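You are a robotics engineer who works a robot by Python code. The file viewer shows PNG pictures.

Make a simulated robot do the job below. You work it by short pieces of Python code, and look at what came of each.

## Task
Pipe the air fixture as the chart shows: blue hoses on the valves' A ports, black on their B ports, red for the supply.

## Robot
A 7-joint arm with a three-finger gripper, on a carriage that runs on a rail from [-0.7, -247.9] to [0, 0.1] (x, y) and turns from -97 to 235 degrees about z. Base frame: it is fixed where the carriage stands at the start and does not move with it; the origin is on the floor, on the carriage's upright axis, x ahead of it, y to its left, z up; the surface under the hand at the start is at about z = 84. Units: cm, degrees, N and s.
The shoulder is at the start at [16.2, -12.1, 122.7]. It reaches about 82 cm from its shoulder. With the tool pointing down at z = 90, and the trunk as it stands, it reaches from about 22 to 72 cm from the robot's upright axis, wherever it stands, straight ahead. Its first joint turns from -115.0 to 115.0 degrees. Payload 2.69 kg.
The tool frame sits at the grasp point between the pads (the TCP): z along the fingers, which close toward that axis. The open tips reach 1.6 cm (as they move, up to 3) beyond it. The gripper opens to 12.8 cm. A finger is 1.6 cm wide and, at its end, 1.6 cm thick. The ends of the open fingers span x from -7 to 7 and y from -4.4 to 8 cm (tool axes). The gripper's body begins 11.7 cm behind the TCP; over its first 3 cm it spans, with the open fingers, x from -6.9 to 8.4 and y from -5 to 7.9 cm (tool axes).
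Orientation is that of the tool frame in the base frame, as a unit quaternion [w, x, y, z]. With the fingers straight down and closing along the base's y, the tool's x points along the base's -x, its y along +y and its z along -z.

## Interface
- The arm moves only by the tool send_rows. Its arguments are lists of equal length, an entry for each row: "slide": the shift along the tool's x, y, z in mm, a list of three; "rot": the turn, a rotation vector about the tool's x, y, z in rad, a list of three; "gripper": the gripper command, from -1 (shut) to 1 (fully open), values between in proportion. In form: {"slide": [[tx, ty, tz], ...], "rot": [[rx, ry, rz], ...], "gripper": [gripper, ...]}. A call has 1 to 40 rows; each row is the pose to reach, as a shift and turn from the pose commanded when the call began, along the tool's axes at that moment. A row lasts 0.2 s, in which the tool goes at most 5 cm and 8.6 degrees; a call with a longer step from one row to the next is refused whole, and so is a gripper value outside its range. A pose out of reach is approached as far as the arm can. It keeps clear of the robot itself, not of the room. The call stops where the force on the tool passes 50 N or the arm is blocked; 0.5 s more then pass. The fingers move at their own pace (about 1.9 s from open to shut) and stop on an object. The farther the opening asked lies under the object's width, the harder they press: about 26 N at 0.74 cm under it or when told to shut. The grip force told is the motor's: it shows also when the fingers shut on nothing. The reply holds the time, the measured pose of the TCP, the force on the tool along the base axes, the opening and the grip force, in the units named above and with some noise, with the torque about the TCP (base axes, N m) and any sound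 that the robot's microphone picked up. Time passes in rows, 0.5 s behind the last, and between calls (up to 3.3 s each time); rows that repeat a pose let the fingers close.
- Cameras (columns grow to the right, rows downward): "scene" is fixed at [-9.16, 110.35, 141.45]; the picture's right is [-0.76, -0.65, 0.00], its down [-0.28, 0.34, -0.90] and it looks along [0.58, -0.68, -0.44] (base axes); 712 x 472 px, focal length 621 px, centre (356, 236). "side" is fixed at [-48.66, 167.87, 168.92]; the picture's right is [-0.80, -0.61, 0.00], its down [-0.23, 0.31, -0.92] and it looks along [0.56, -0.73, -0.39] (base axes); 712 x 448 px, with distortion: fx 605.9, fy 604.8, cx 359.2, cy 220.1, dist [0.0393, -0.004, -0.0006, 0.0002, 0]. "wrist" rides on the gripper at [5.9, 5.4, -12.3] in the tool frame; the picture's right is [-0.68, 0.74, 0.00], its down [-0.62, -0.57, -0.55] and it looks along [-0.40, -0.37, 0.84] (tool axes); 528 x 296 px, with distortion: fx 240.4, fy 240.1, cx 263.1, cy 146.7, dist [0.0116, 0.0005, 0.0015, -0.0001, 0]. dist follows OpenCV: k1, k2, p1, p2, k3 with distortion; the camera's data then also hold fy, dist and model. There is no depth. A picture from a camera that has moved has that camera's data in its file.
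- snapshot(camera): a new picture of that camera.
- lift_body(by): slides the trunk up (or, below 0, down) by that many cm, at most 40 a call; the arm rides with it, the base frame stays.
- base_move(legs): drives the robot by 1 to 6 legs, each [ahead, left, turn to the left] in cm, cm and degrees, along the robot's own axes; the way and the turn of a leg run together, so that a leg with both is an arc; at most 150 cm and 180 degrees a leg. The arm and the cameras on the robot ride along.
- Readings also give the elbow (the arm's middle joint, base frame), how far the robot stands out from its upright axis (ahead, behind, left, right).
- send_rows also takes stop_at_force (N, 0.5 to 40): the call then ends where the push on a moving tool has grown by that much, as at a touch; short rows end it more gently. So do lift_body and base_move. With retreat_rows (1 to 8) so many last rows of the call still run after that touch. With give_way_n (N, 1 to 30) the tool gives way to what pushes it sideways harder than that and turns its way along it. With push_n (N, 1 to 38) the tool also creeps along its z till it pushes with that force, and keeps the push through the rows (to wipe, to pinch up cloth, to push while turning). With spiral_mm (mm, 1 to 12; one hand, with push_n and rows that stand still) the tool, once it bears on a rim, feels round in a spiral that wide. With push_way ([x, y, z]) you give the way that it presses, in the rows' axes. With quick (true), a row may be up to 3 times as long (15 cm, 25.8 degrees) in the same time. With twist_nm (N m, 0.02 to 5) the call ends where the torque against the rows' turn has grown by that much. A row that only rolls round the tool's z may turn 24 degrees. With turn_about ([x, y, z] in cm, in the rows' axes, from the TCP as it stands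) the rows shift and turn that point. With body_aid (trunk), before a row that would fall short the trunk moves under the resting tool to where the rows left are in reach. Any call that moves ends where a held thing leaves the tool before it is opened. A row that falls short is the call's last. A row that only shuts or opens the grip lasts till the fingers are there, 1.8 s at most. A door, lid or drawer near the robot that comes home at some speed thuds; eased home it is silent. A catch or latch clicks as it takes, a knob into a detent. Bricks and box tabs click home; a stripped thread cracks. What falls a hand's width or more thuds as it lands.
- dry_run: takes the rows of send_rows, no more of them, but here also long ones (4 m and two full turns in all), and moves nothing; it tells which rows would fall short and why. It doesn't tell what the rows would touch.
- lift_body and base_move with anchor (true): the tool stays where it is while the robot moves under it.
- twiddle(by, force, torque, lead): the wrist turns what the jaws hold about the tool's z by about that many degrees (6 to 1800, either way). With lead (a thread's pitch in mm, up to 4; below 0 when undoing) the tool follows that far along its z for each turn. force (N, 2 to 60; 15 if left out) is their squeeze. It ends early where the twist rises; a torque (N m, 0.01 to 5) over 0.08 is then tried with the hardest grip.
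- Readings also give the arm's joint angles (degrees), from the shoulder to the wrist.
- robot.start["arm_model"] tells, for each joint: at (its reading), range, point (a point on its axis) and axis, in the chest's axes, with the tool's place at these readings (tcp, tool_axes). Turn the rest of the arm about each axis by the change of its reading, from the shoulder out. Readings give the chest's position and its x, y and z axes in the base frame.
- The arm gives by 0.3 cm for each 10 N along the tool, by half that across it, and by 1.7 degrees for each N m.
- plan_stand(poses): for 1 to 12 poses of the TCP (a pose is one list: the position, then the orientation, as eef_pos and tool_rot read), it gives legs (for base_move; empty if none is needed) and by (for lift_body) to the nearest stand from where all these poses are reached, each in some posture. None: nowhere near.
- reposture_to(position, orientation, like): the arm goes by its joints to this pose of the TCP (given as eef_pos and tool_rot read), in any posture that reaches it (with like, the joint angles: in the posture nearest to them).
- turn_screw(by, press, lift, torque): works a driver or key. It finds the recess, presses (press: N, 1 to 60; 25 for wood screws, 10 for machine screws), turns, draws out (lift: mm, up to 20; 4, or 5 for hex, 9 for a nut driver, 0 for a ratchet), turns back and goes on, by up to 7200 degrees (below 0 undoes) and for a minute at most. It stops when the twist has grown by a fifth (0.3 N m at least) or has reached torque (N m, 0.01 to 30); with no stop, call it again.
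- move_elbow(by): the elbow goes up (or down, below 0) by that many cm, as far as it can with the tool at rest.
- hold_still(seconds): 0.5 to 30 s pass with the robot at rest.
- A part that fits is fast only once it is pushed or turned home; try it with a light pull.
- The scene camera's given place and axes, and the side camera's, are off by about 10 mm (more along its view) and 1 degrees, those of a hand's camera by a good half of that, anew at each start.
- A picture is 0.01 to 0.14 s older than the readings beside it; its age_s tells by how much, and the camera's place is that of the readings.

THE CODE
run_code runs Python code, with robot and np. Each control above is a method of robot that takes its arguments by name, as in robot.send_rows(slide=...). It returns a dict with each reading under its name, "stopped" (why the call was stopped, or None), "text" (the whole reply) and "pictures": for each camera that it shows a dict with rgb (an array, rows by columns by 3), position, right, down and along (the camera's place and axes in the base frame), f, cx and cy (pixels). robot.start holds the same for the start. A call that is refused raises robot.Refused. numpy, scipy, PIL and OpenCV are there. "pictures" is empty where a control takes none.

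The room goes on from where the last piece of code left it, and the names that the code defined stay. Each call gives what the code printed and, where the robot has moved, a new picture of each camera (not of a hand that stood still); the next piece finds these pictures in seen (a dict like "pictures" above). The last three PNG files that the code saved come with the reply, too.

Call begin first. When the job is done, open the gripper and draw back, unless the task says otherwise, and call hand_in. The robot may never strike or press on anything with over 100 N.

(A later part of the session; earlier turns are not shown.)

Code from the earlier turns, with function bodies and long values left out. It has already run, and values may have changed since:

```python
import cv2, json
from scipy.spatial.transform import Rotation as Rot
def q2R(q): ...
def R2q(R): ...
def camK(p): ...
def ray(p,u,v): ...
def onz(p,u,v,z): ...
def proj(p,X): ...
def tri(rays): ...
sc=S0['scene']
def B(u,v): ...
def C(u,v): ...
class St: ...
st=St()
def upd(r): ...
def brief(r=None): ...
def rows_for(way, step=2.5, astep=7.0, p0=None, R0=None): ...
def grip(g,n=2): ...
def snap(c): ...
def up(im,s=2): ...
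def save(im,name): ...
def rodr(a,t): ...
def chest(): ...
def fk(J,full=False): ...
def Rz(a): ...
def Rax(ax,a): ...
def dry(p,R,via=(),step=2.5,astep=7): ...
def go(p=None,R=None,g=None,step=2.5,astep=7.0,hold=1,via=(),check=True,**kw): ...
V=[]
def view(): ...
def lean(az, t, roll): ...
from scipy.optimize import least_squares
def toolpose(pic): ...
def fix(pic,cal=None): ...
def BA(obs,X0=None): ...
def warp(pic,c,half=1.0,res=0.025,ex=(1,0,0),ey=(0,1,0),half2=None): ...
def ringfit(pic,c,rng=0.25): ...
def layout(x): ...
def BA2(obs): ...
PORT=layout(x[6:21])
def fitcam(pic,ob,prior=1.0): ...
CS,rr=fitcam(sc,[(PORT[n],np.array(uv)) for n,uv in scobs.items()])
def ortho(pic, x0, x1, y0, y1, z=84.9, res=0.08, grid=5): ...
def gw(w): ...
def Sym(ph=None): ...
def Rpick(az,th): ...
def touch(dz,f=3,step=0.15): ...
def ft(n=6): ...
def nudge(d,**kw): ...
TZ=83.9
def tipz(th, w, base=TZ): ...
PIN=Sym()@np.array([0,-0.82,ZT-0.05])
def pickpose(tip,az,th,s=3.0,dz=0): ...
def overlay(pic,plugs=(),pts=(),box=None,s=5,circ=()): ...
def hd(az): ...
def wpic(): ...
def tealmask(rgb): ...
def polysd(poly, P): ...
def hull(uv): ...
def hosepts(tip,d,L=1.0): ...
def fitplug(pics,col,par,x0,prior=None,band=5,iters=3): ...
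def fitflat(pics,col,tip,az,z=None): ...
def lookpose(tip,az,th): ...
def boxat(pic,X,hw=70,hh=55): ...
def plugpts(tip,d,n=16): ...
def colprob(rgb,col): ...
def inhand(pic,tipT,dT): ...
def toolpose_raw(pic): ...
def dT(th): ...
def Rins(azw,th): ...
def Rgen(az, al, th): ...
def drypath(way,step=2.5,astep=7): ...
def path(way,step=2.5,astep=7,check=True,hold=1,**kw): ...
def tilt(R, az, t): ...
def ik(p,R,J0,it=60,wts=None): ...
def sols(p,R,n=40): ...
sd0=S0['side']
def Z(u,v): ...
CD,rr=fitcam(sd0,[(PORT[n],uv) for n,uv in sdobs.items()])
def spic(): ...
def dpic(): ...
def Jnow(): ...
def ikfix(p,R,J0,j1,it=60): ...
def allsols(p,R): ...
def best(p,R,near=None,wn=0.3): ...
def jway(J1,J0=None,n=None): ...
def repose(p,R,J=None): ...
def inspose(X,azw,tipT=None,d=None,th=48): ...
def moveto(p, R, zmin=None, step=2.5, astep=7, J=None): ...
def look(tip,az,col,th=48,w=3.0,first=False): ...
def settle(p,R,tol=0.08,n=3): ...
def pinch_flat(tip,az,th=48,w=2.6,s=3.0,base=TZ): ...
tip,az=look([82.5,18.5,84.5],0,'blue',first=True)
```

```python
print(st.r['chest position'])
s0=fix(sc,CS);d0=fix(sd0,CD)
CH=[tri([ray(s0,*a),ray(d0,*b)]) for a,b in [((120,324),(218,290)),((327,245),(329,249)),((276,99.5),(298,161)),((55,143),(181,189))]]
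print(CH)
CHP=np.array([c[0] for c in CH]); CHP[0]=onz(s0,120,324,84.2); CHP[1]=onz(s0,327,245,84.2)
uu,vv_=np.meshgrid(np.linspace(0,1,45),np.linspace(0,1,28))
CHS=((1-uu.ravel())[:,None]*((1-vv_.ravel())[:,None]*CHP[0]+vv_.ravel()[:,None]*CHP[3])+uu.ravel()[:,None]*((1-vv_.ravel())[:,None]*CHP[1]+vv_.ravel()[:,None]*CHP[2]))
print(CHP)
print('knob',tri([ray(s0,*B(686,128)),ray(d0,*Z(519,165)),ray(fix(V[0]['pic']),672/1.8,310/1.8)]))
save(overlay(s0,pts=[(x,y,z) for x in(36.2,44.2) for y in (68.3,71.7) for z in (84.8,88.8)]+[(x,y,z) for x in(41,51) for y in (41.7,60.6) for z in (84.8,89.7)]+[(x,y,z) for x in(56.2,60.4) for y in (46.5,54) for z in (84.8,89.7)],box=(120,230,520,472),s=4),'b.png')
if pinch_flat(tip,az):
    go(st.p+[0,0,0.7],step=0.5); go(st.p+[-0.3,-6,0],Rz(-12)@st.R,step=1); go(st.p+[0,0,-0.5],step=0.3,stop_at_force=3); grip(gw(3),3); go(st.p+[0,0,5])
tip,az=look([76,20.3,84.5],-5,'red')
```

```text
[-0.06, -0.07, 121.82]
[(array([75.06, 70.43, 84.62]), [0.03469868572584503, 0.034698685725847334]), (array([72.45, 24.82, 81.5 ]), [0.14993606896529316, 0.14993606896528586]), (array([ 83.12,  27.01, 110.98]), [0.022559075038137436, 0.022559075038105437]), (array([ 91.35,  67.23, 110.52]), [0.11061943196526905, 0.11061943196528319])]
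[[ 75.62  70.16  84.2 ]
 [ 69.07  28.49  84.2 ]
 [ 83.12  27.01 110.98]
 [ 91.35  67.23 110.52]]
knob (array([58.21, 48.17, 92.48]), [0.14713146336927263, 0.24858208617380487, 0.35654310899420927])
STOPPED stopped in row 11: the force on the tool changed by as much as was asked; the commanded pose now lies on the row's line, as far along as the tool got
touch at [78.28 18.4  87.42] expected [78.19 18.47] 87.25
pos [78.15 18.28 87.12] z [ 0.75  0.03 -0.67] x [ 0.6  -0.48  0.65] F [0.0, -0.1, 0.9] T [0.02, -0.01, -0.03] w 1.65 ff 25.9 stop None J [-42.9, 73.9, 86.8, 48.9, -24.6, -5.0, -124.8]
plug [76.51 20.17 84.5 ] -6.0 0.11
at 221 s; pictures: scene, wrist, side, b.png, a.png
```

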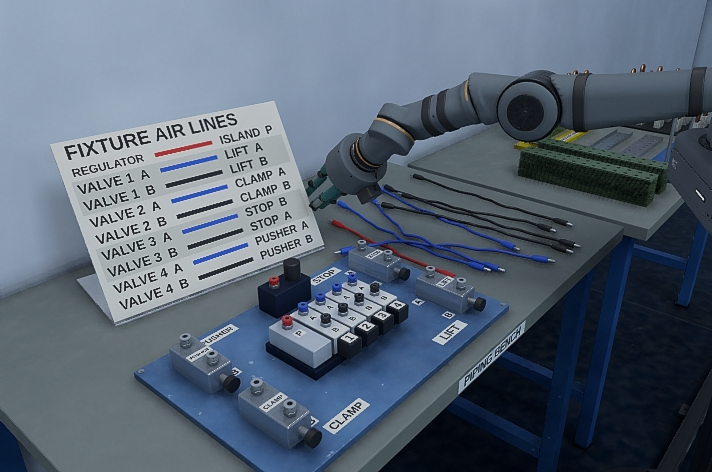

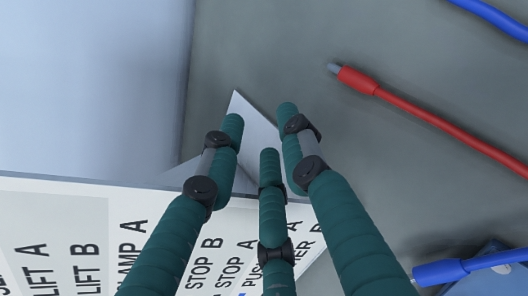

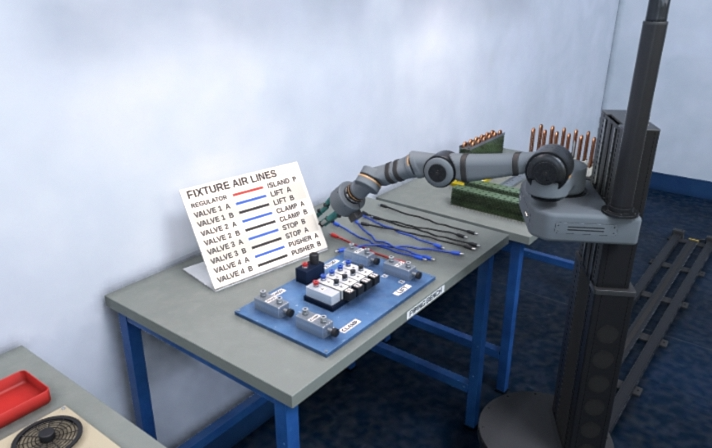

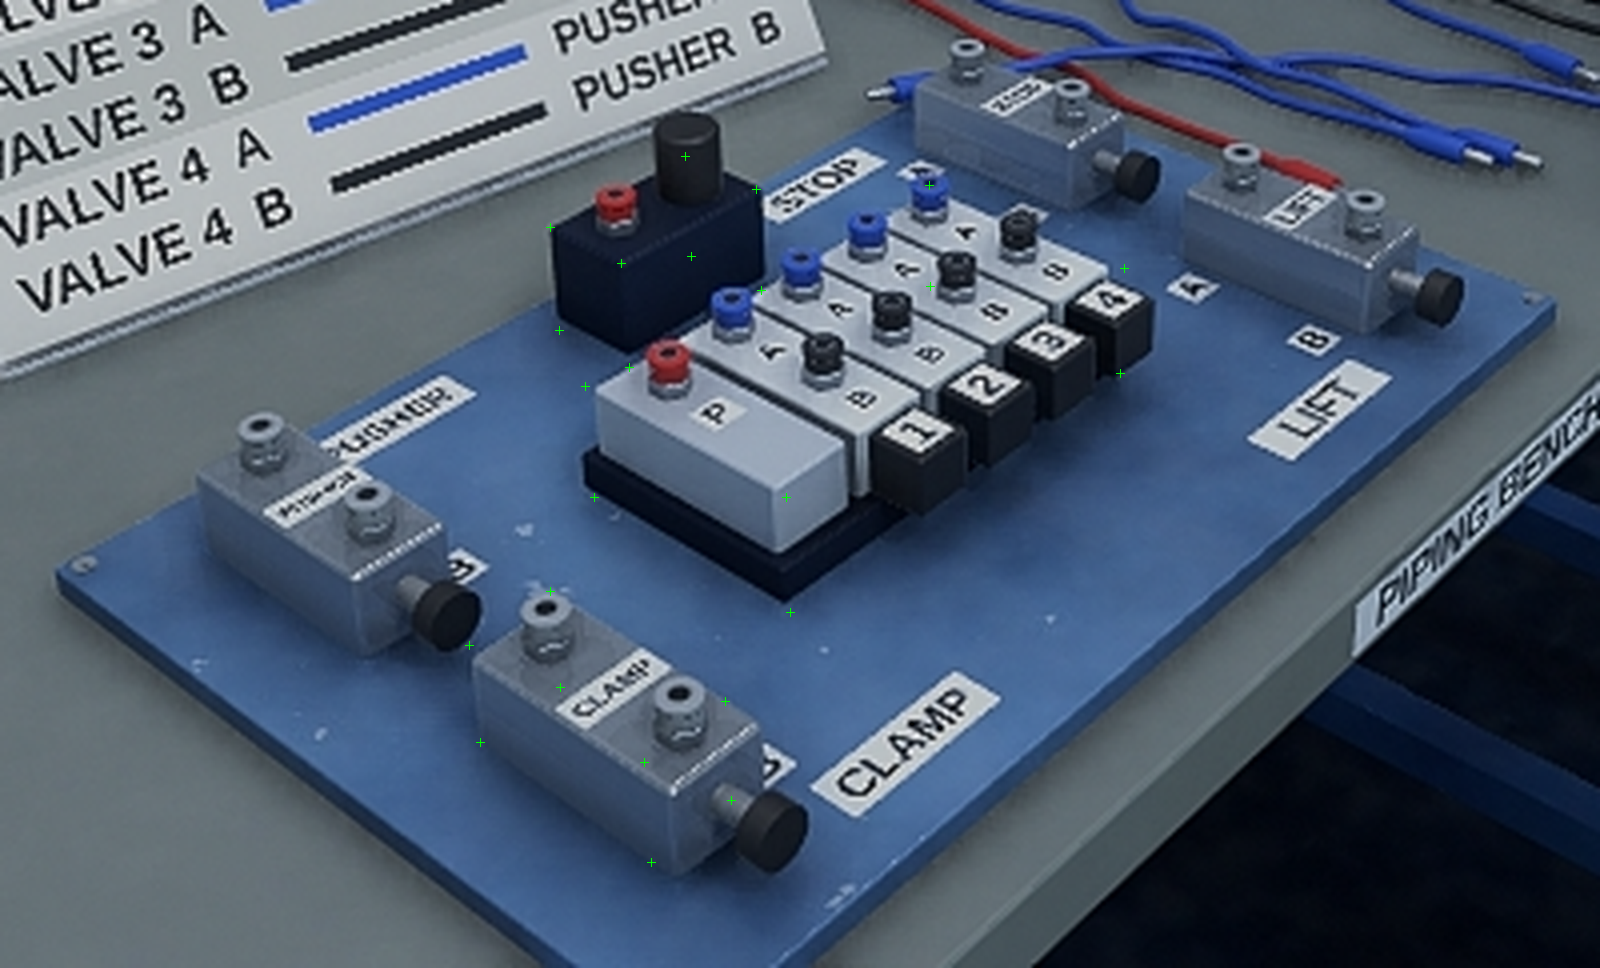

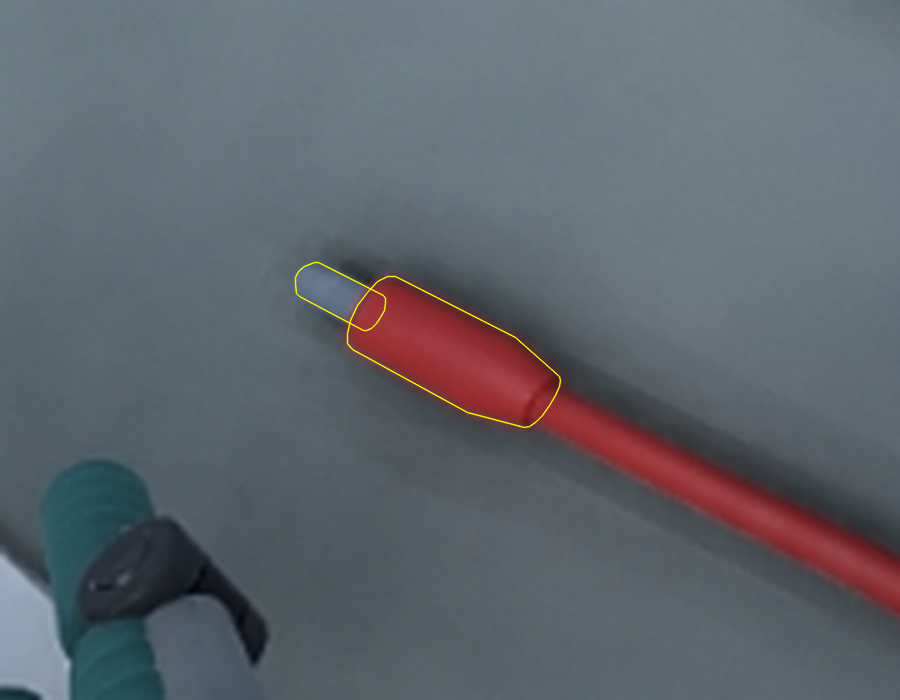

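```python
go(st.p+[-1,-4,1],step=1); brief()
s=spic()
a0=cv2.cvtColor(sc['rgb'],cv2.COLOR_RGB2GRAY);a1=cv2.cvtColor(s['rgb'],cv2.COLOR_RGB2GRAY)
pts=np.array([[130,305],[310,235],[270,110],[70,150]],np.float32)
p1,_,_=cv2.calcOpticalFlowPyrLK(a0,a1,pts,None,winSize=(21,21),maxLevel=2)
SH=[onz(s,*b,z)-onz(s0,*a,z) for a,b,z in zip(pts,p1,(86,86,109,109))];print(np.array(SH))
CHP=CHP+np.array([SH[0],SH[1],SH[1],SH[0]])
from scipy.spatial import cKDTree
def quad(P,n=45,m=30):
    uu,vv_=np.meshgrid(np.linspace(0,1,n),np.linspace(0,1,m));uu=uu.ravel()[:,None];vv_=vv_.ravel()[:,None]
    return (1-uu)*((1-vv_)*P[0]+vv_*P[3])+uu*((1-vv_)*P[1]+vv_*P[2])
CHT=cKDTree(np.vstack([quad(CHP),quad([CHP[0],CHP[1],CHP[1]+[18,-2.7,0],CHP[0]+[18,-2.7,0]])]))
BOX={'island':((41.2,41.6,84),(50.6,60.5,89.8)),'coils':((38.3,41.8,84),(41.3,56.3,89.3)),'reg':((56.2,46.2,84),(60.4,54,89.8)),'knob':((57,47,84),(59.6,49.5,92.7)),'plate':((30,26,83),(62.5,76.3,84.8)),'table':((26.5,-18,70),(98,92,TZ)),'table2':((24,-120,70),(86,-18,88))}
for n in 'LSCU':
    a=PORT[n+'A'];BOX['cyl'+n]=((a[0]-8,a[1]-1.8,84),(a[0]+2,a[1]+1.8,88.9));BOX['rod'+n]=((a[0]-11.2,a[1]-1.1,84),(a[0]-8,a[1]+1.1,88))
DONE={}
def handspheres(w):
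    r=w/2+0.8;S=[]
    for a in (90,-30,210):
        u=hd(a)
        for z in (2.3,1.5,0.5,-0.5,-1.5,-2.5,-3.5): S.append((*(u*r+[0,0,z]),0.85))
        S.append((*(u*(r+0.7)+[0,0,-0.3]),0.95));S.append((*(u*(r+0.9)+[0,0,-2.2]),0.8));S.append((*(u*(r+1.0)+[0,0,-4.4]),1.15))
        for t in np.linspace(0,1,6): S.append((*(u*((r+1.0)*(1-t)+3.2*t)+[0,0,-4.4-7.3*t]),1.0))
    for z in (-13.2,-15.5,-18):
        for a in range(0,360,30): S.append((*(hd(a)*3.6+[0,0,z]),1.6))
    S+=[(6.3,5.8,-13.5,2.4),(-5.8,0,-13.6,2.2),(-5.8,0,-16.5,2.2),(0,0,-22,4.2),(0,0,-26,5),(0,0,-30,5.5)]
    return np.array(S)
def clear(p,R,w=None,skip=()):
    S=handspheres((st.g+1)*6.4 if w is None else w) if not(w is None and st.g<-0.9) else handspheres(1.7)
    X=np.array(p)+S[:,:3]@R.T;r=S[:,3];out={}
    out['chart']=(CHT.query(X)[0]-r).min()-0.5
    for n,(lo,hi) in BOX.items():
        out[n]=(np.linalg.norm(np.maximum(0,np.maximum(np.array(lo)-X,X-np.array(hi))),axis=1)-r).min()
    for n,P in PORT.items():
        top=P[2]+(3.0 if n in DONE else 0)
        out[n]=(np.hypot(np.maximum(0,np.linalg.norm(X[:,:2]-P[:2],axis=1)-0.72),np.maximum(0,X[:,2]-top))-r).min()
    for n in skip: out.pop(n,None)
    return sorted(((round(float(v),2),n) for n,v in out.items()))
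def checkrows(rows,p0,R0,margin=0.3,skip=()):
    for s_,r_ in zip(rows['slide'],rows['rot']):
        p=p0+R0@np.array(s_)/10;R=R0@Rot.from_rotvec(r_).as_matrix()
        for v,n in clear(p,R,skip=skip):
            if v<(1.0 if n=='chart' else (-0.7 if n in('table','plate') else margin)): raise Exception('CLEARANCE %s %.2f at %s'%(n,v,p))
_go,_path=go,path
def go(p=None,R=None,g=None,step=2.5,astep=7.0,hold=1,via=(),check=True,margin=0.3,**kw):
    p=st.p if p is None else np.array(p,float); R=st.R if R is None else R
    if g is not None: st.g=g
    if check: checkrows(rows_for([(a,b if b is not None else st.R,st.g) for a,b in via]+[(p,R,st.g)],step,astep),st.p,st.R,margin)
    return _go(p,R,None,step,astep,hold,via,check,**kw)
def path(way,step=2.5,astep=7,check=True,hold=1,margin=0.3,**kw):
    checkrows(rows_for([(p,R,st.g) for p,R in way],step,astep),st.p,st.R,margin)
    return _path(way,step,astep,check,hold,**kw)
def repose(p,R,J=None):
    J=best(p,R) if J is None else J
    checkrows(rows_for([(a,b,st.g) for a,b in jway(J)]),st.p,st.R,2.0)
    r=upd(robot.reposture_to(position=list(map(float,p)),orientation=list(map(float,R2q(R))),like=list(map(float,J))))
    if r['stopped']: print('STOPPED',r['stopped'])
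    return r
print(clear(*lookpose([76,20.3,84.5],-5,48))[:2],clear(*pickpose(tip,az,48))[:3])
for n,azs in dict(REG=(180,195,210,240),P=(180,210)).items():
    for a in azs: print(n,a,clear(*inspose(PORT[n]-[0,0,1.45],a),w=1.7)[:4])
```

```text
pos [73.31 21.53 93.22] z [ 0.74 -0.07 -0.67] x [ 0.53 -0.55  0.64] F [0.6, -0.9, 0.2] T [-0.04, 0.0, 0.02] w 2.93 ff 0.1 stop None J [-72.3, 97.0, 88.7, 28.6, -34.0, 19.7, -119.5]
[[ 0.26  0.81  0.  ]
 [-0.18  0.89  0.  ]
 [-0.22  0.68  0.  ]
 [ 0.25  0.65  0.  ]]
[(-0.36, 'chart'), (4.91, 'table')] [(-0.09, 'table'), (4.15, 'cylS'), (4.31, 'chart')]
REG 180 [(0.55, 'knob'), (0.71, 'REG'), (0.97, 'reg'), (3.24, 'A2')]
REG 195 [(0.5, 'knob'), (0.71, 'REG'), (0.96, 'reg'), (3.21, 'A2')]
REG 210 [(0.55, 'knob'), (0.71, 'REG'), (0.96, 'reg'), (3.87, 'A2')]
REG 240 [(-0.54, 'knob'), (0.71, 'REG'), (0.96, 'reg'), (5.35, 'A3')]
P 180 [(0.71, 'P'), (0.95, 'island'), (2.06, 'A1'), (2.67, 'B1')]
P 210 [(0.71, 'P'), (0.95, 'island'), (1.12, 'B1'), (1.89, 'A1')]
at 222 s; pictures: scene, wrist, side
```

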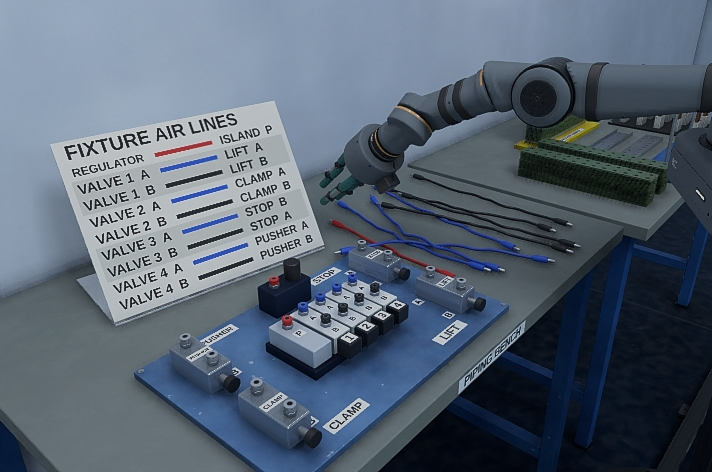

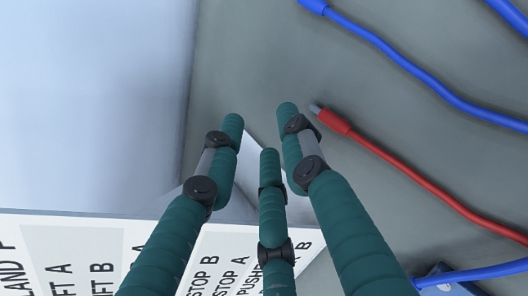

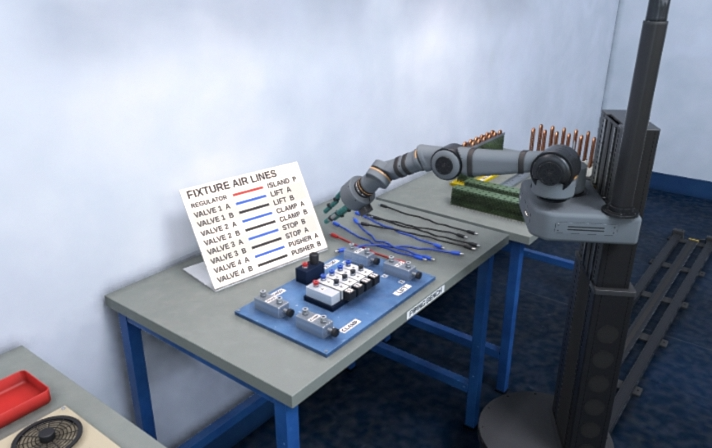

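```python
p,R=pickpose(tip,az,48)
J=best(p+[0,-1,8],R,wn=0.05);print(J)
go(p+[0,-1,8],R); repose(p+[0,-1,8],R,J); brief()
if pinch_flat(tip,az):
    w=wpic(); save(overlay(w,[inhand(w,PIN+3*dT(48),dT(48))],box=(220,80,330,190),s=5),'b.png')
    path([(st.p+[1,0,2],st.R),([82,16,92],st.R),([81,14,103],st.R),([76,13,112],st.R)],step=1.5); brief()
```

```text
[ -15.     33.03   56.41  107.06   35.59  -37.87 -149.86]
Traceback (most recent call last):
  File "code37", line 4, in <module>
    go(p+[0,-1,8],R); repose(p+[0,-1,8],R,J); brief()
                      ~~~~~~^^^^^^^^^^^^^^^^
  File "code36", line 56, in repose
    checkrows(rows_for([(a,b,st.g) for a,b in jway(J)]),st.p,st.R,2.0)
    ~~~~~~~~~^^^^^^^^^^^^^^^^^^^^^^^^^^^^^^^^^^^^^^^^^^^^^^^^^^^^^^^^^
  File "code36", line 44, in checkrows
    if v<(1.0 if n=='chart' else (-0.7 if n in('table','plate') else margin)): raise Exception('CLEARANCE %s %.2f at %s'%(n,v,p))
                                                                               ^^^^^^^^^^^^^^^^^^^^^^^^^^^^^^^^^^^^^^^^^^^^^^^^^^
Exception: CLEARANCE chart 0.07 at [73.31 25.45 93.83]
at 223 s; pictures: scene, wrist, side
```

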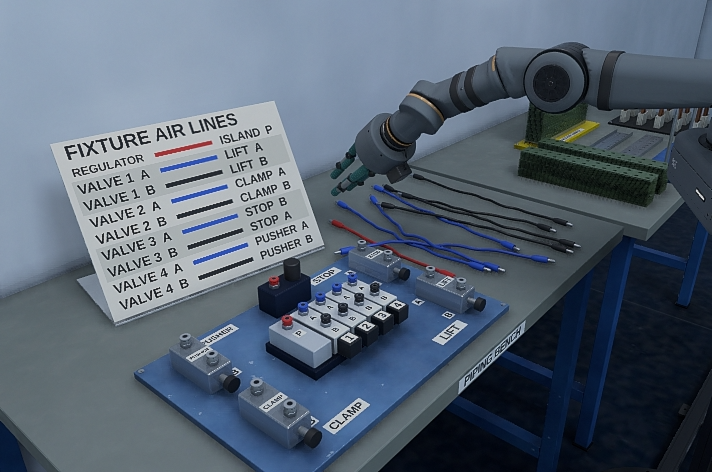

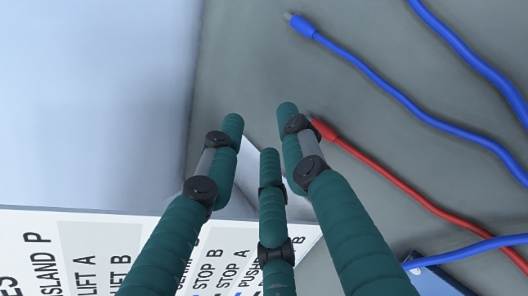

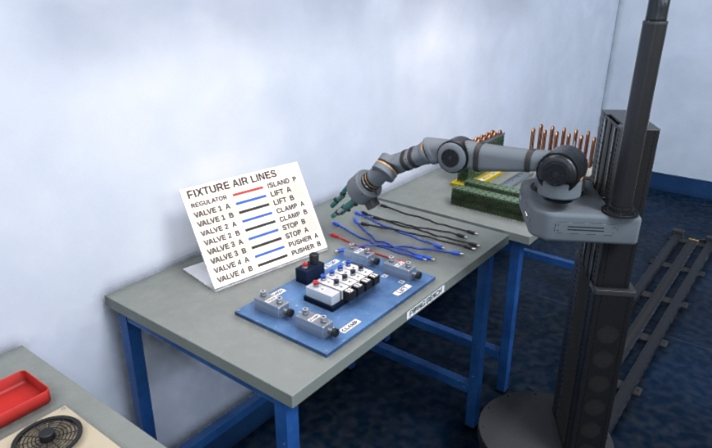

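```python
brief(); r=upd(robot.move_elbow(by=12)); brief(); print(r['elbow'],r['chest position'])
if pinch_flat(tip,az):
    w=wpic(); save(overlay(w,[inhand(w,PIN+3*dT(48),dT(48))],box=(220,80,330,190),s=5),'b.png')
    path([(st.p+[1,0,2],st.R),([82,16,92],st.R),([81,14,103],st.R),([76,13,112],st.R)],step=1.5); brief()
```

```text
pos [71.84 19.71 94.97] z [ 0.74 -0.08 -0.67] x [ 0.53 -0.55  0.64] F [0.2, 0.6, -0.2] T [-0.01, 0.0, 0.0] w 2.93 ff 0.0 stop None J [-78.0, 103.9, 84.5, 33.1, -32.8, 19.5, -121.2]
pos [71.92 19.66 94.93] z [ 0.74 -0.08 -0.67] x [ 0.53 -0.55  0.64] F [-0.2, -0.3, 1.3] T [0.01, -0.01, 0.0] w 2.93 ff 0.1 stop None J [-72.0, 98.4, 87.0, 39.6, -54.6, 11.1, -94.8]
[30.65, 20.57, 124.78] [-0.05, -0.17, 126.81]
STOPPED stopped in row 8: the force on the tool changed by as much as was asked; the commanded pose now lies on the row's line, as far along as the tool got
touch at [71.93 20.62 87.36] expected [71.92 20.65] 87.25
pos [71.9  20.55 87.14] z [ 0.74 -0.08 -0.67] x [ 0.52 -0.56  0.65] F [0.1, -0.1, -0.2] T [0.04, -0.01, 0.05] w 1.65 ff 25.4 stop None J [-65.8, 91.2, 102.8, 24.1, -58.9, 11.4, -90.0]
pos [ 75.97  13.06 111.93] z [ 0.74 -0.08 -0.67] x [ 0.52 -0.55  0.65] F [0.0, 0.6, -0.9] T [-0.02, 0.02, 0.01] w 1.65 ff 26.0 stop None J [-36.6, 69.9, 49.0, 81.1, -52.0, 3.5, -97.9]
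at 238 s; pictures: scene, wrist, side, b.png
```

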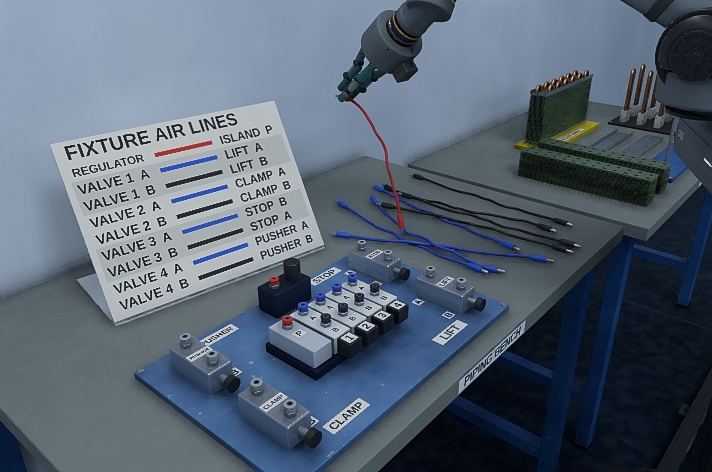

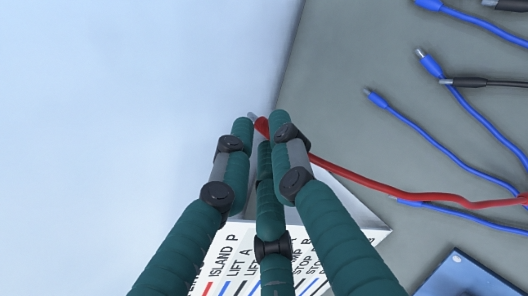

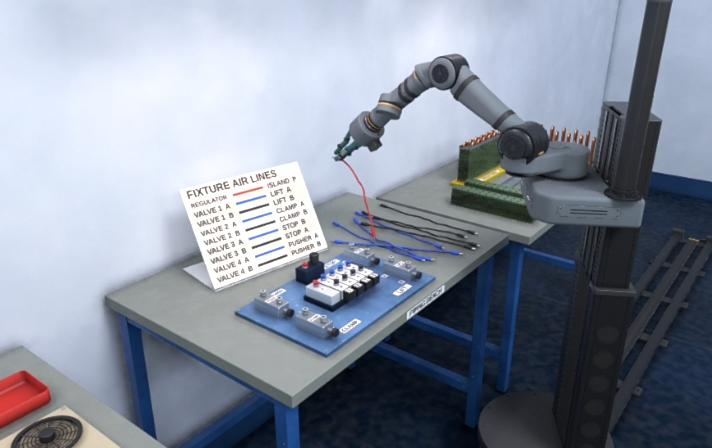

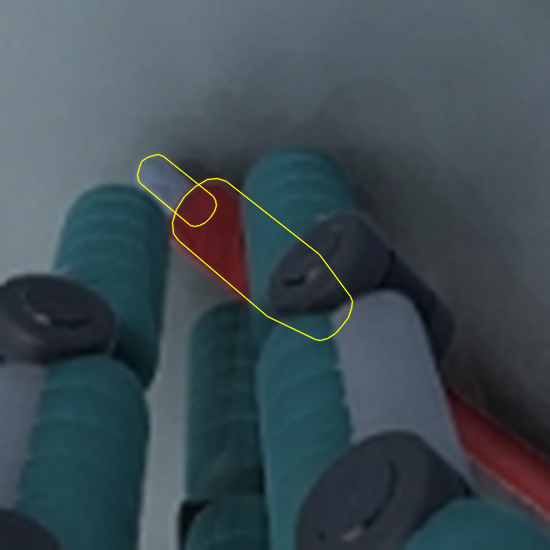

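```python
path([([72,12,119],st.R)],step=1.5); brief()
R1=tilt(Rins(185,48),10,18)
J=best([62,14,118],R1);print(J)
way=jway(J); print(np.array([np.r_[p,R@dT(48)] for p,R in way])[::2]); print(drypath(way))
```

```text
pos [ 72.15  11.98 119.  ] z [ 0.74 -0.08 -0.67] x [ 0.52 -0.56  0.65] F [-0.5, -0.5, -0.4] T [-0.03, 0.0, 0.0] w 1.65 ff 26.0 stop None J [-25.3, 58.5, 29.7, 100.2, -49.6, 3.8, -100.3]
[-30.    64.91  25.27  92.39  -7.54  44.66   5.76]
[[ 71.65  11.06 119.05   0.96  -0.28  -0.03]
 [ 70.36   9.7  118.95   0.81  -0.57  -0.15]
 [ 68.77   9.06 118.66   0.57  -0.75  -0.34]
 [ 67.04   9.17 118.29   0.29  -0.78  -0.56]
 [ 65.27  10.06 117.96   0.02  -0.65  -0.76]
 [ 63.56  11.69 117.82  -0.18  -0.39  -0.9 ]
 [ 62.    14.   118.    -0.3   -0.05  -0.95]]
every row is in reach
at 241 s; pictures: scene, wrist, side
```

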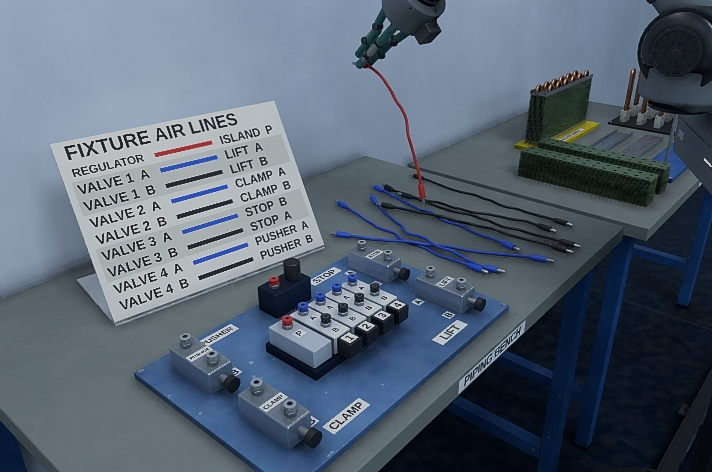

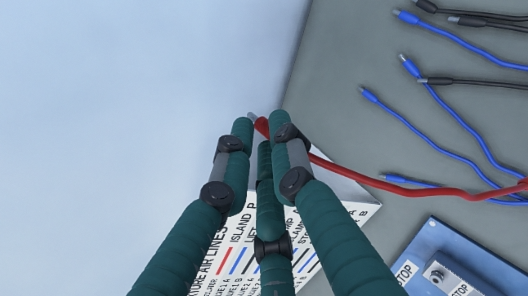

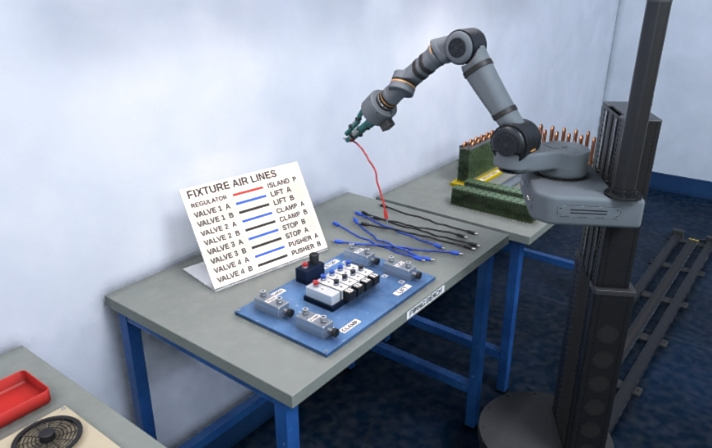

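```python
path(way,step=2,astep=5); brief()
R2=tilt(Rins(200,48),-35,20); R3=tilt(Rins(205,48),-80,20)
path([([58,26,116],R2),([56,44,114],R3)],step=2,astep=4); brief()
upd(robot.hold_still(seconds=2))
w=wpic(); save(overlay(w,[inhand(w,PIN+3*dT(48),dT(48))],box=(220,80,330,190),s=5),'b.png')
```

```text
pos [ 61.94  14.05 118.19] z [ 0.4   0.01 -0.91] x [-0.84  0.41 -0.36] F [1.0, 0.9, -0.3] T [-0.01, 0.01, -0.02] w 1.6 ff 25.9 stop None J [-38.3, 74.4, 29.7, 84.3, -8.5, 49.5, 2.9]
pos [ 56.22  43.87 113.9 ] z [ 0.57  0.52 -0.64] x [-0.82  0.37 -0.43] F [0.0, -0.9, 0.7] T [-0.02, 0.02, -0.02] w 1.6 ff 25.1 stop None J [-85.9, 100.0, 47.9, 81.6, 75.4, 23.3, -48.3]
at 257 s; pictures: scene, wrist, side, b.png
```

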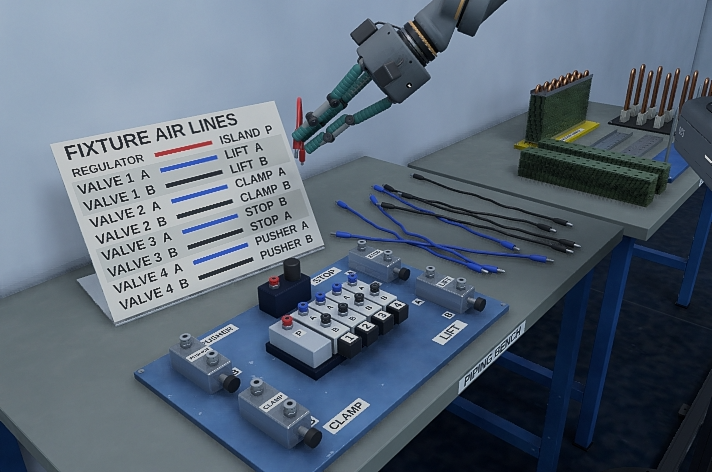

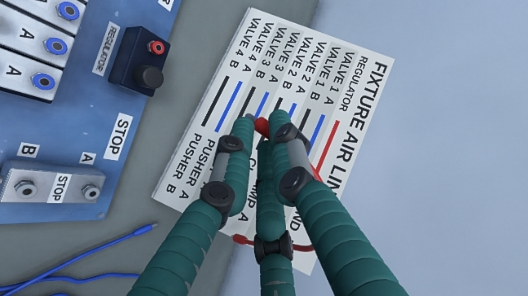

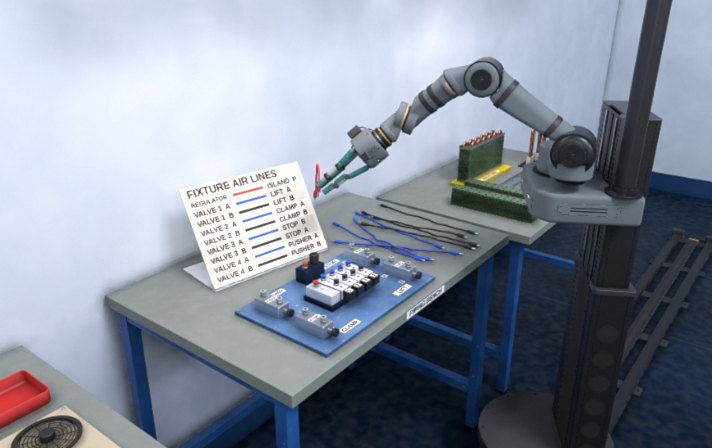

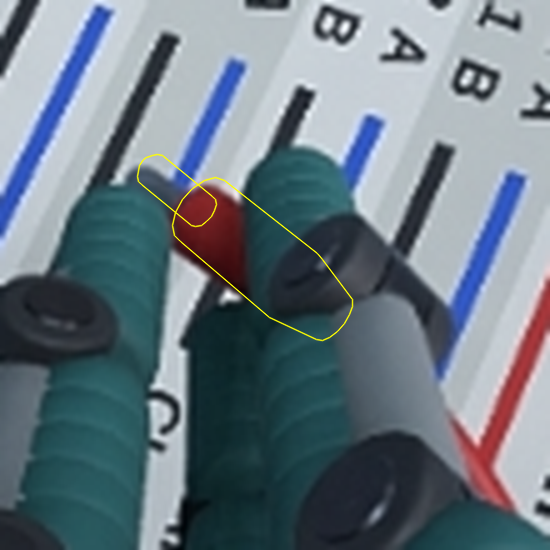

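```python
path([([54,32,114],R3),([48,28,114],R3)],step=1.5,astep=4); brief()
upd(robot.hold_still(seconds=2))
w=wpic();s=spic();d_=dpic()
X,D=inhand(w,PIN+3*dT(48),dT(48))
save(np.hstack([overlay(w,[(X,D)],box=(230,95,300,165),s=9),overlay(s,[(X,D)],box=boxat(s,X-2*D,21,21),s=15)]),'b.png')
```

```text
pos [ 48.    28.03 114.05] z [ 0.57  0.52 -0.64] x [-0.82  0.35 -0.44] F [-0.7, 0.7, 0.5] T [0.03, -0.01, 0.0] w 1.6 ff 25.9 stop None J [-86.7, 123.0, 33.4, 113.6, 87.3, 41.4, -91.2]
at 266 s; pictures: scene, wrist, side, b.png
```

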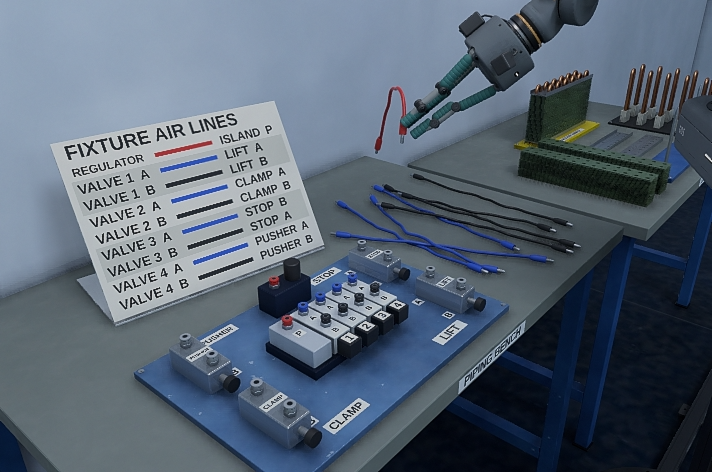

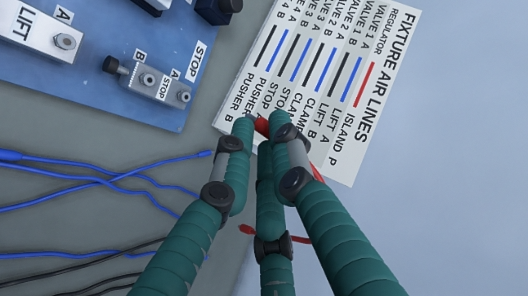

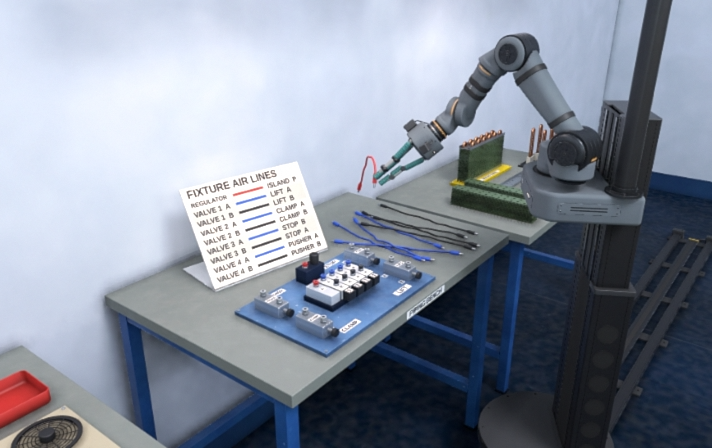

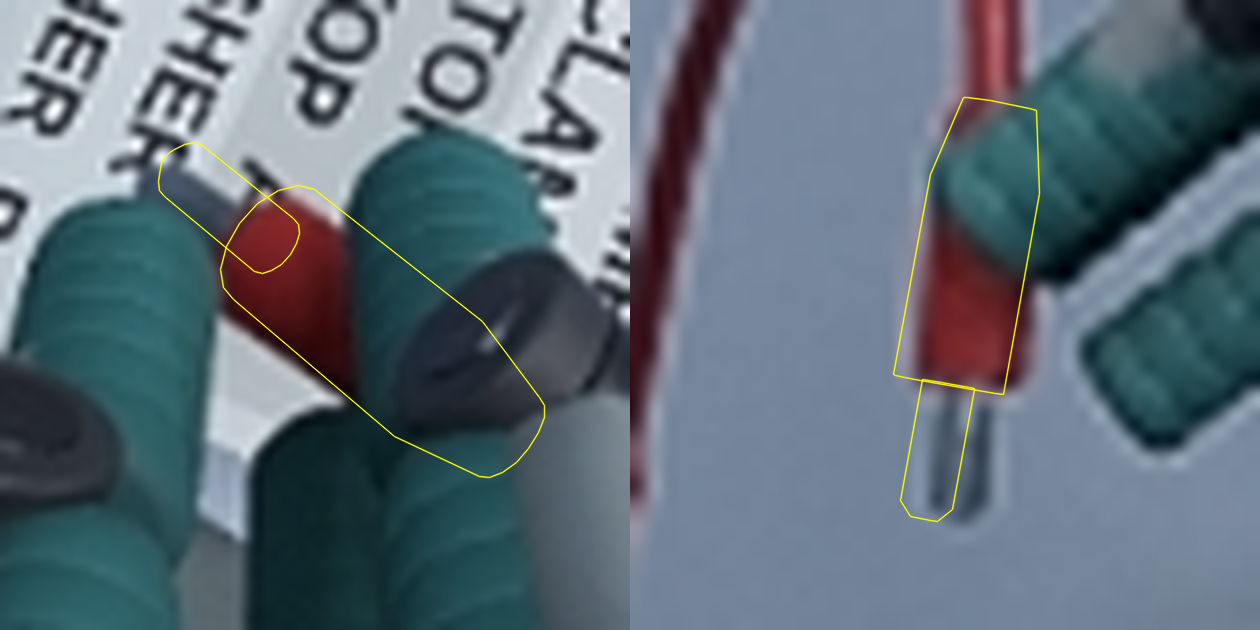

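```python
def occluded(X,cam,p,R,w):
    S=handspheres(w); r=w/2+0.8
    S=np.vstack([S]+[[(*(hd(a)*r+[0,0,z]),0.9) for z in (2.45,1.9,1.0,0)] for a in (90,-30,210)])
    C=p+S[:,:3]@R.T; D=X-cam; L=np.linalg.norm(D,axis=1); D=D/L[:,None]
    keep=np.linalg.norm(C-cam,axis=1)>S[:,3]+1.5; C=C[keep];S=S[keep]
    t=(C-cam)@D.T; dist2=((C-cam)**2).sum(1)[:,None]-t**2
    return ((dist2<S[:,3:4]**2)&(t<L[None]+0.3)&(t>0)).any(0)
def contour(tip,d,cam):
    v=tip-2*d-cam; v/=np.linalg.norm(v); a=np.cross(d,v); a/=np.linalg.norm(a); b=np.cross(a,d) # b: away from the camera, across the axis
    X=[];N=[];K=[]
    fr=d@v  # >0: seen from behind
    for sg in (1,-1):
        for s in np.arange(0.25,1.3,0.15):
            if fr>0 and (1.45-s)*np.sqrt(1-fr*fr)<0.55*fr+0.08: continue
            X.append(tip-s*d+sg*0.29*a);N.append(sg*a);K.append(0)
        for s in np.arange(1.6,3.6,0.15): X.append(tip-s*d+sg*0.6*a);N.append(sg*a);K.append(1)
        for s in (3.8,4.0,4.2): X.append(tip-s*d+sg*(0.6-(s-3.6)*0.235)*a);N.append(sg*a);K.append(1)
        for s in (4.9,5.1,5.3): X.append(tip-s*d+sg*0.3*a);N.append(sg*a);K.append(2)
    e=d-fr*v; e/=np.linalg.norm(e)
    for t in (-0.7,-0.35,0,0.35,0.7):
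        X.append(tip-0.27*d+0.29*(np.cos(t)*e+np.sin(t)*a));N.append(np.cos(t)*e+np.sin(t)*a);K.append(0)
    for t in np.linspace(-1.0,1.0,9):
        u=-np.cos(t)*b*(1 if fr>0 else -1)+np.sin(t)*a
        X.append(tip-1.45*d+0.6*u); nn=np.cos(t)*e+abs(fr)*np.sin(t)*a; N.append(nn/np.linalg.norm(nn));K.append(1)
    return np.array(X),np.array(N),np.array(K)
def edges(pic,X,N,K,col,rng):
    uv=proj(pic,X); n=proj(pic,X+0.05*N)-uv; n/=np.linalg.norm(n,axis=1)[:,None]
    t=np.arange(-rng-1,rng+1.01,0.25); P=uv[:,None]+t[None,:,None]*n[:,None]
    f=pic['rgb'].astype(np.float32); tg=np.c_[-n[:,1],n[:,0]]
    S=sum(cv2.remap(f,(P[...,0]+k*tg[:,None,0]).astype(np.float32),(P[...,1]+k*tg[:,None,1]).astype(np.float32),cv2.INTER_CUBIC) for k in(-0.6,0,0.6))/3
    G=S[:,4:]-S[:,:-4]; tt=t[2:-2]
    g=np.linalg.norm(G,axis=2)
    if col=='black': gb=np.maximum(G.sum(2)/1.7,0)
    elif col=='blue': gb=np.maximum((G[...,0]+G[...,1])*0.6-0.2*G[...,2],0)
    else: gb=np.maximum((G[...,1]+G[...,2])*0.6-0.2*G[...,0],0)
    g=np.where(K[:,None]>0,gb,g)*np.exp(-0.5*(tt/rng)**2)
    k=g.argmax(1); gm=g.max(1)
    ww=np.maximum(g-0.6*gm[:,None],0)*(np.abs(tt[None]-tt[k][:,None])<1.1); off=(ww*tt).sum(1)/(ww.sum(1)+1e-6)
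    return uv+off[:,None]*n,n,np.clip(gm/15,0,1)*np.where(K==2,0.4,1)
def unit(v): v=np.array(v,float); return v/np.linalg.norm(v)
def edgefit(pics,col,tip,d,hand=None,free=(),pinch=True,rngs=(3,2,1.5,1.2),pw=0.3,hidden=None):
    tip=np.array(tip,float);d=unit(d);t0,d0=tip.copy(),d.copy();offs=np.zeros((len(pics),2))
    for rng in rngs:
        M=[]
        for i,pic in enumerate(pics):
            X,N,K=contour(tip,d,pic['position']); hh=pic.get('hand',hand)
            vis=np.ones(len(X),bool) if hh is None else ~occluded(X,pic['position'],*hh)
            if hidden is not None: vis&=~hidden(X)
            q=dict(pic);q['cx']=pic['cx']+offs[i,0];q['cy']=pic['cy']+offs[i,1]
            if vis.sum()==0: M.append(None);continue
            e,n,wt=edges(q,X[vis],N[vis],K[vis],col,rng); M.append((X[vis],e,n,wt))
        a=unit(np.cross(d,[0.3,0.2,0.9] if abs(d[2])<0.8 else [1,0,0]));b=np.cross(d,a);c=tip-2*d
        def upd_(x):
            Q=Rot.from_rotvec(x[3]*a+x[4]*b).as_matrix(); return Q,c+x[:3]
        def f(x):
            Q,c2=upd_(x);out=[]
            for i,m in enumerate(M):
                o=x[5+2*i:7+2*i]
                if m is not None: out.append((((proj(pics[i],(m[0]-c)@Q.T+c2)+o)-m[1])*m[2]).sum(1)*m[3])
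                out.append(o*(0.15 if i in free else 30))
            t2=c2+2*Q@d;d2=Q@d
            out.append((t2-t0)*pw);out.append((d2-d0)*pw*5)
            if pinch and hand is not None:
                p,R,w=hand;xs=R@Sym()[:,0]; pc=p+R@PIN; s=(t2-pc)@d2
                out.append([((t2-s*d2-pc)@xs)*15,(d2@xs)*6])
            return np.concatenate(out)
        s=least_squares(f,np.r_[np.zeros(5),offs.ravel()],loss='soft_l1',f_scale=0.3)
        Q,c2=upd_(s.x);d=Q@d;tip=c2+2*d;offs=s.x[5:].reshape(-1,2)
    return tip,d,offs
def shifted(pic,o): q=dict(pic);q['cx']=pic['cx']+o[0];q['cy']=pic['cy']+o[1];return q
def describe(tT,dd):
    ds=Sym().T@dd; ts=Sym().T@tT; pc=Sym().T@PIN; s=(ts[1]-pc[1])/ds[1]
    return 'th %.1f yaw %.1f tip(sym) %s  s %.2f  cross z %.2f x %.2f'%(np.degrees(np.arctan2(ds[2],ds[1])),np.degrees(np.arcsin(ds[0])),ts,s,ts[2]-s*ds[2],ts[0]-s*ds[0])
G=St(); G.tip=PIN+3*dT(48); G.d=dT(48); G.col='red'
def measure(name='b.png',free=(1,),rngs=(3,2.5,2,1.5,1.2,1.2),port=None):
    w=wpic();s=spic();p,R=toolpose_raw(w);hand=(p,R,st.r['width'])
    tip,d,offs=edgefit([w,s],G.col,p+R@G.tip,R@G.d,hand,free=free,rngs=rngs)
    G.tip=R.T@(tip-p);G.d=R.T@d;G.w=w;G.s=s
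    print(describe(G.tip,G.d),'scene off',offs[1],'tip',tip,'d',d)
    cc=[] if port is None else [PORT[port]]
    save(np.hstack([overlay(w,[(tip,d)],box=(215,85,305,175),s=8,circ=cc),overlay(shifted(s,offs[1]),[(tip,d)],box=boxat(s,tip-1.3*d,24,24),s=15,circ=cc)]),name)
    return tip,d
measure()
```

```text
th 43.8 yaw 2.5 tip(sym) [0.13 1.4  4.9 ]  s 3.08  cross z 2.77 x -0.00 scene off [-0.89 -0.03] tip [ 50.02  30.43 109.74] d [-0.1   0.27 -0.96]
at 269 s; pictures: b.png
```

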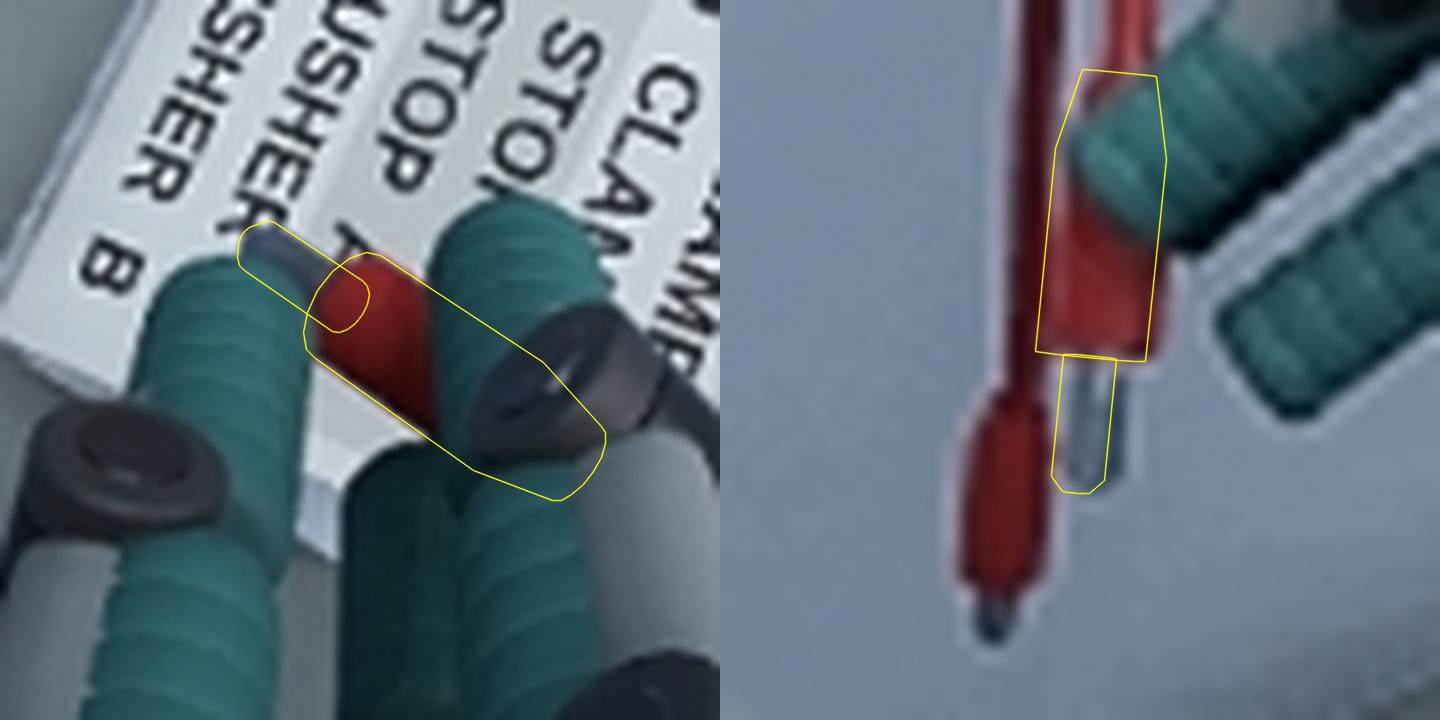

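```python
def Rplug(azw,dW=(0,0,-1)):
    # tool orientation that makes the held plug point along dW, with the wrist toward azw
    dW=unit(dW); zt=np.array([0,0,1.]); e1=G.d; e2=unit(zt-(zt@e1)*e1)
    f2=-hd(azw); f2=unit(f2-(f2@dW)*dW)
    return np.array([dW,f2,np.cross(dW,f2)]).T@np.array([e1,e2,np.cross(e1,e2)])
def tippose(X,azw,dW=(0,0,-1)):
    R=Rplug(azw,dW); return np.array(X,float)-R@G.tip,R
R4=tilt(Rins(200,48),-115,28)
J=best([52,42,110],R4,wn=0.1);print(J,Jnow())
moveto([52,42,110],R4,step=1.5,astep=4,J=J); brief()
upd(robot.hold_still(seconds=3))
```

```text
[-75.    86.94  47.33 121.14   0.15 -62.25  72.08] [-86.6 122.9  33.5 113.6  87.3  41.4 -91.1]
Traceback (most recent call last):
  File "code43", line 11, in <module>
    moveto([52,42,110],R4,step=1.5,astep=4,J=J); brief()
    ~~~~~~^^^^^^^^^^^^^^^^^^^^^^^^^^^^^^^^^^^^^
  File "code34", line 8, in moveto
    if low<min(st.p[2],p[2])-1.5 or (zmin and low<zmin): raise Exception('path dips to %.1f'%low)
                                                         ^^^^^^^^^^^^^^^^^^^^^^^^^^^^^^^^^^^^^^^^
Exception: path dips to 102.2
at 269 s; pictures: none, as the robot has not moved
```

```python
def moveto(p,R,zmin=None,step=2.5,astep=7,J=None,straight=True):
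    p=np.array(p,float); J=best(p,R) if J is None else J
    if J is None: raise Exception('no IK')
    way=jway(J); way[-1]=(p,R)
    ways=[way]
    if straight:
        n=len(way); ways.insert(0,[(st.p+(p-st.p)*(k+1)/n,b) for k,(a,b) in enumerate(way)])
    for wy in ways:
        low=min(a[2] for a,b in wy)
        if low<(zmin or min(st.p[2],p[2])-1.5): print('dips',low); continue
        t=drypath(wy,step,astep)
        if 'every row is in reach' in t: return path(wy,step,astep,check=False)
        print(t[:110])
    low=min(a[2] for a,b in way)
    if low<(zmin or min(st.p[2],p[2])-1.5): raise Exception('path dips to %.1f'%low)
    print('reposture'); return repose(p,R,J)
moveto([52,42,112],R4,step=1.5,astep=4,J=best([52,42,112],R4,wn=0.1)); brief()
upd(robot.hold_still(seconds=3))
```

```text
would fall short: row 26, 27, 28, 29, 30, 31, 32 (row 26: the arm would meet the robot's body; short by 0.3 cm
dips 103.13811025695034
Traceback (most recent call last):
  File "code44", line 18, in <module>
    moveto([52,42,112],R4,step=1.5,astep=4,J=best([52,42,112],R4,wn=0.1)); brief()
    ~~~~~~^^^^^^^^^^^^^^^^^^^^^^^^^^^^^^^^^^^^^^^^^^^^^^^^^^^^^^^^^^^^^^^
  File "code44", line 16, in moveto
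    if low<(zmin or min(st.p[2],p[2])-1.5): raise Exception('path dips to %.1f'%low)
                                            ^^^^^^^^^^^^^^^^^^^^^^^^^^^^^^^^^^^^^^^^
Exception: path dips to 103.1
at 273 s; pictures: scene, wrist, side
```

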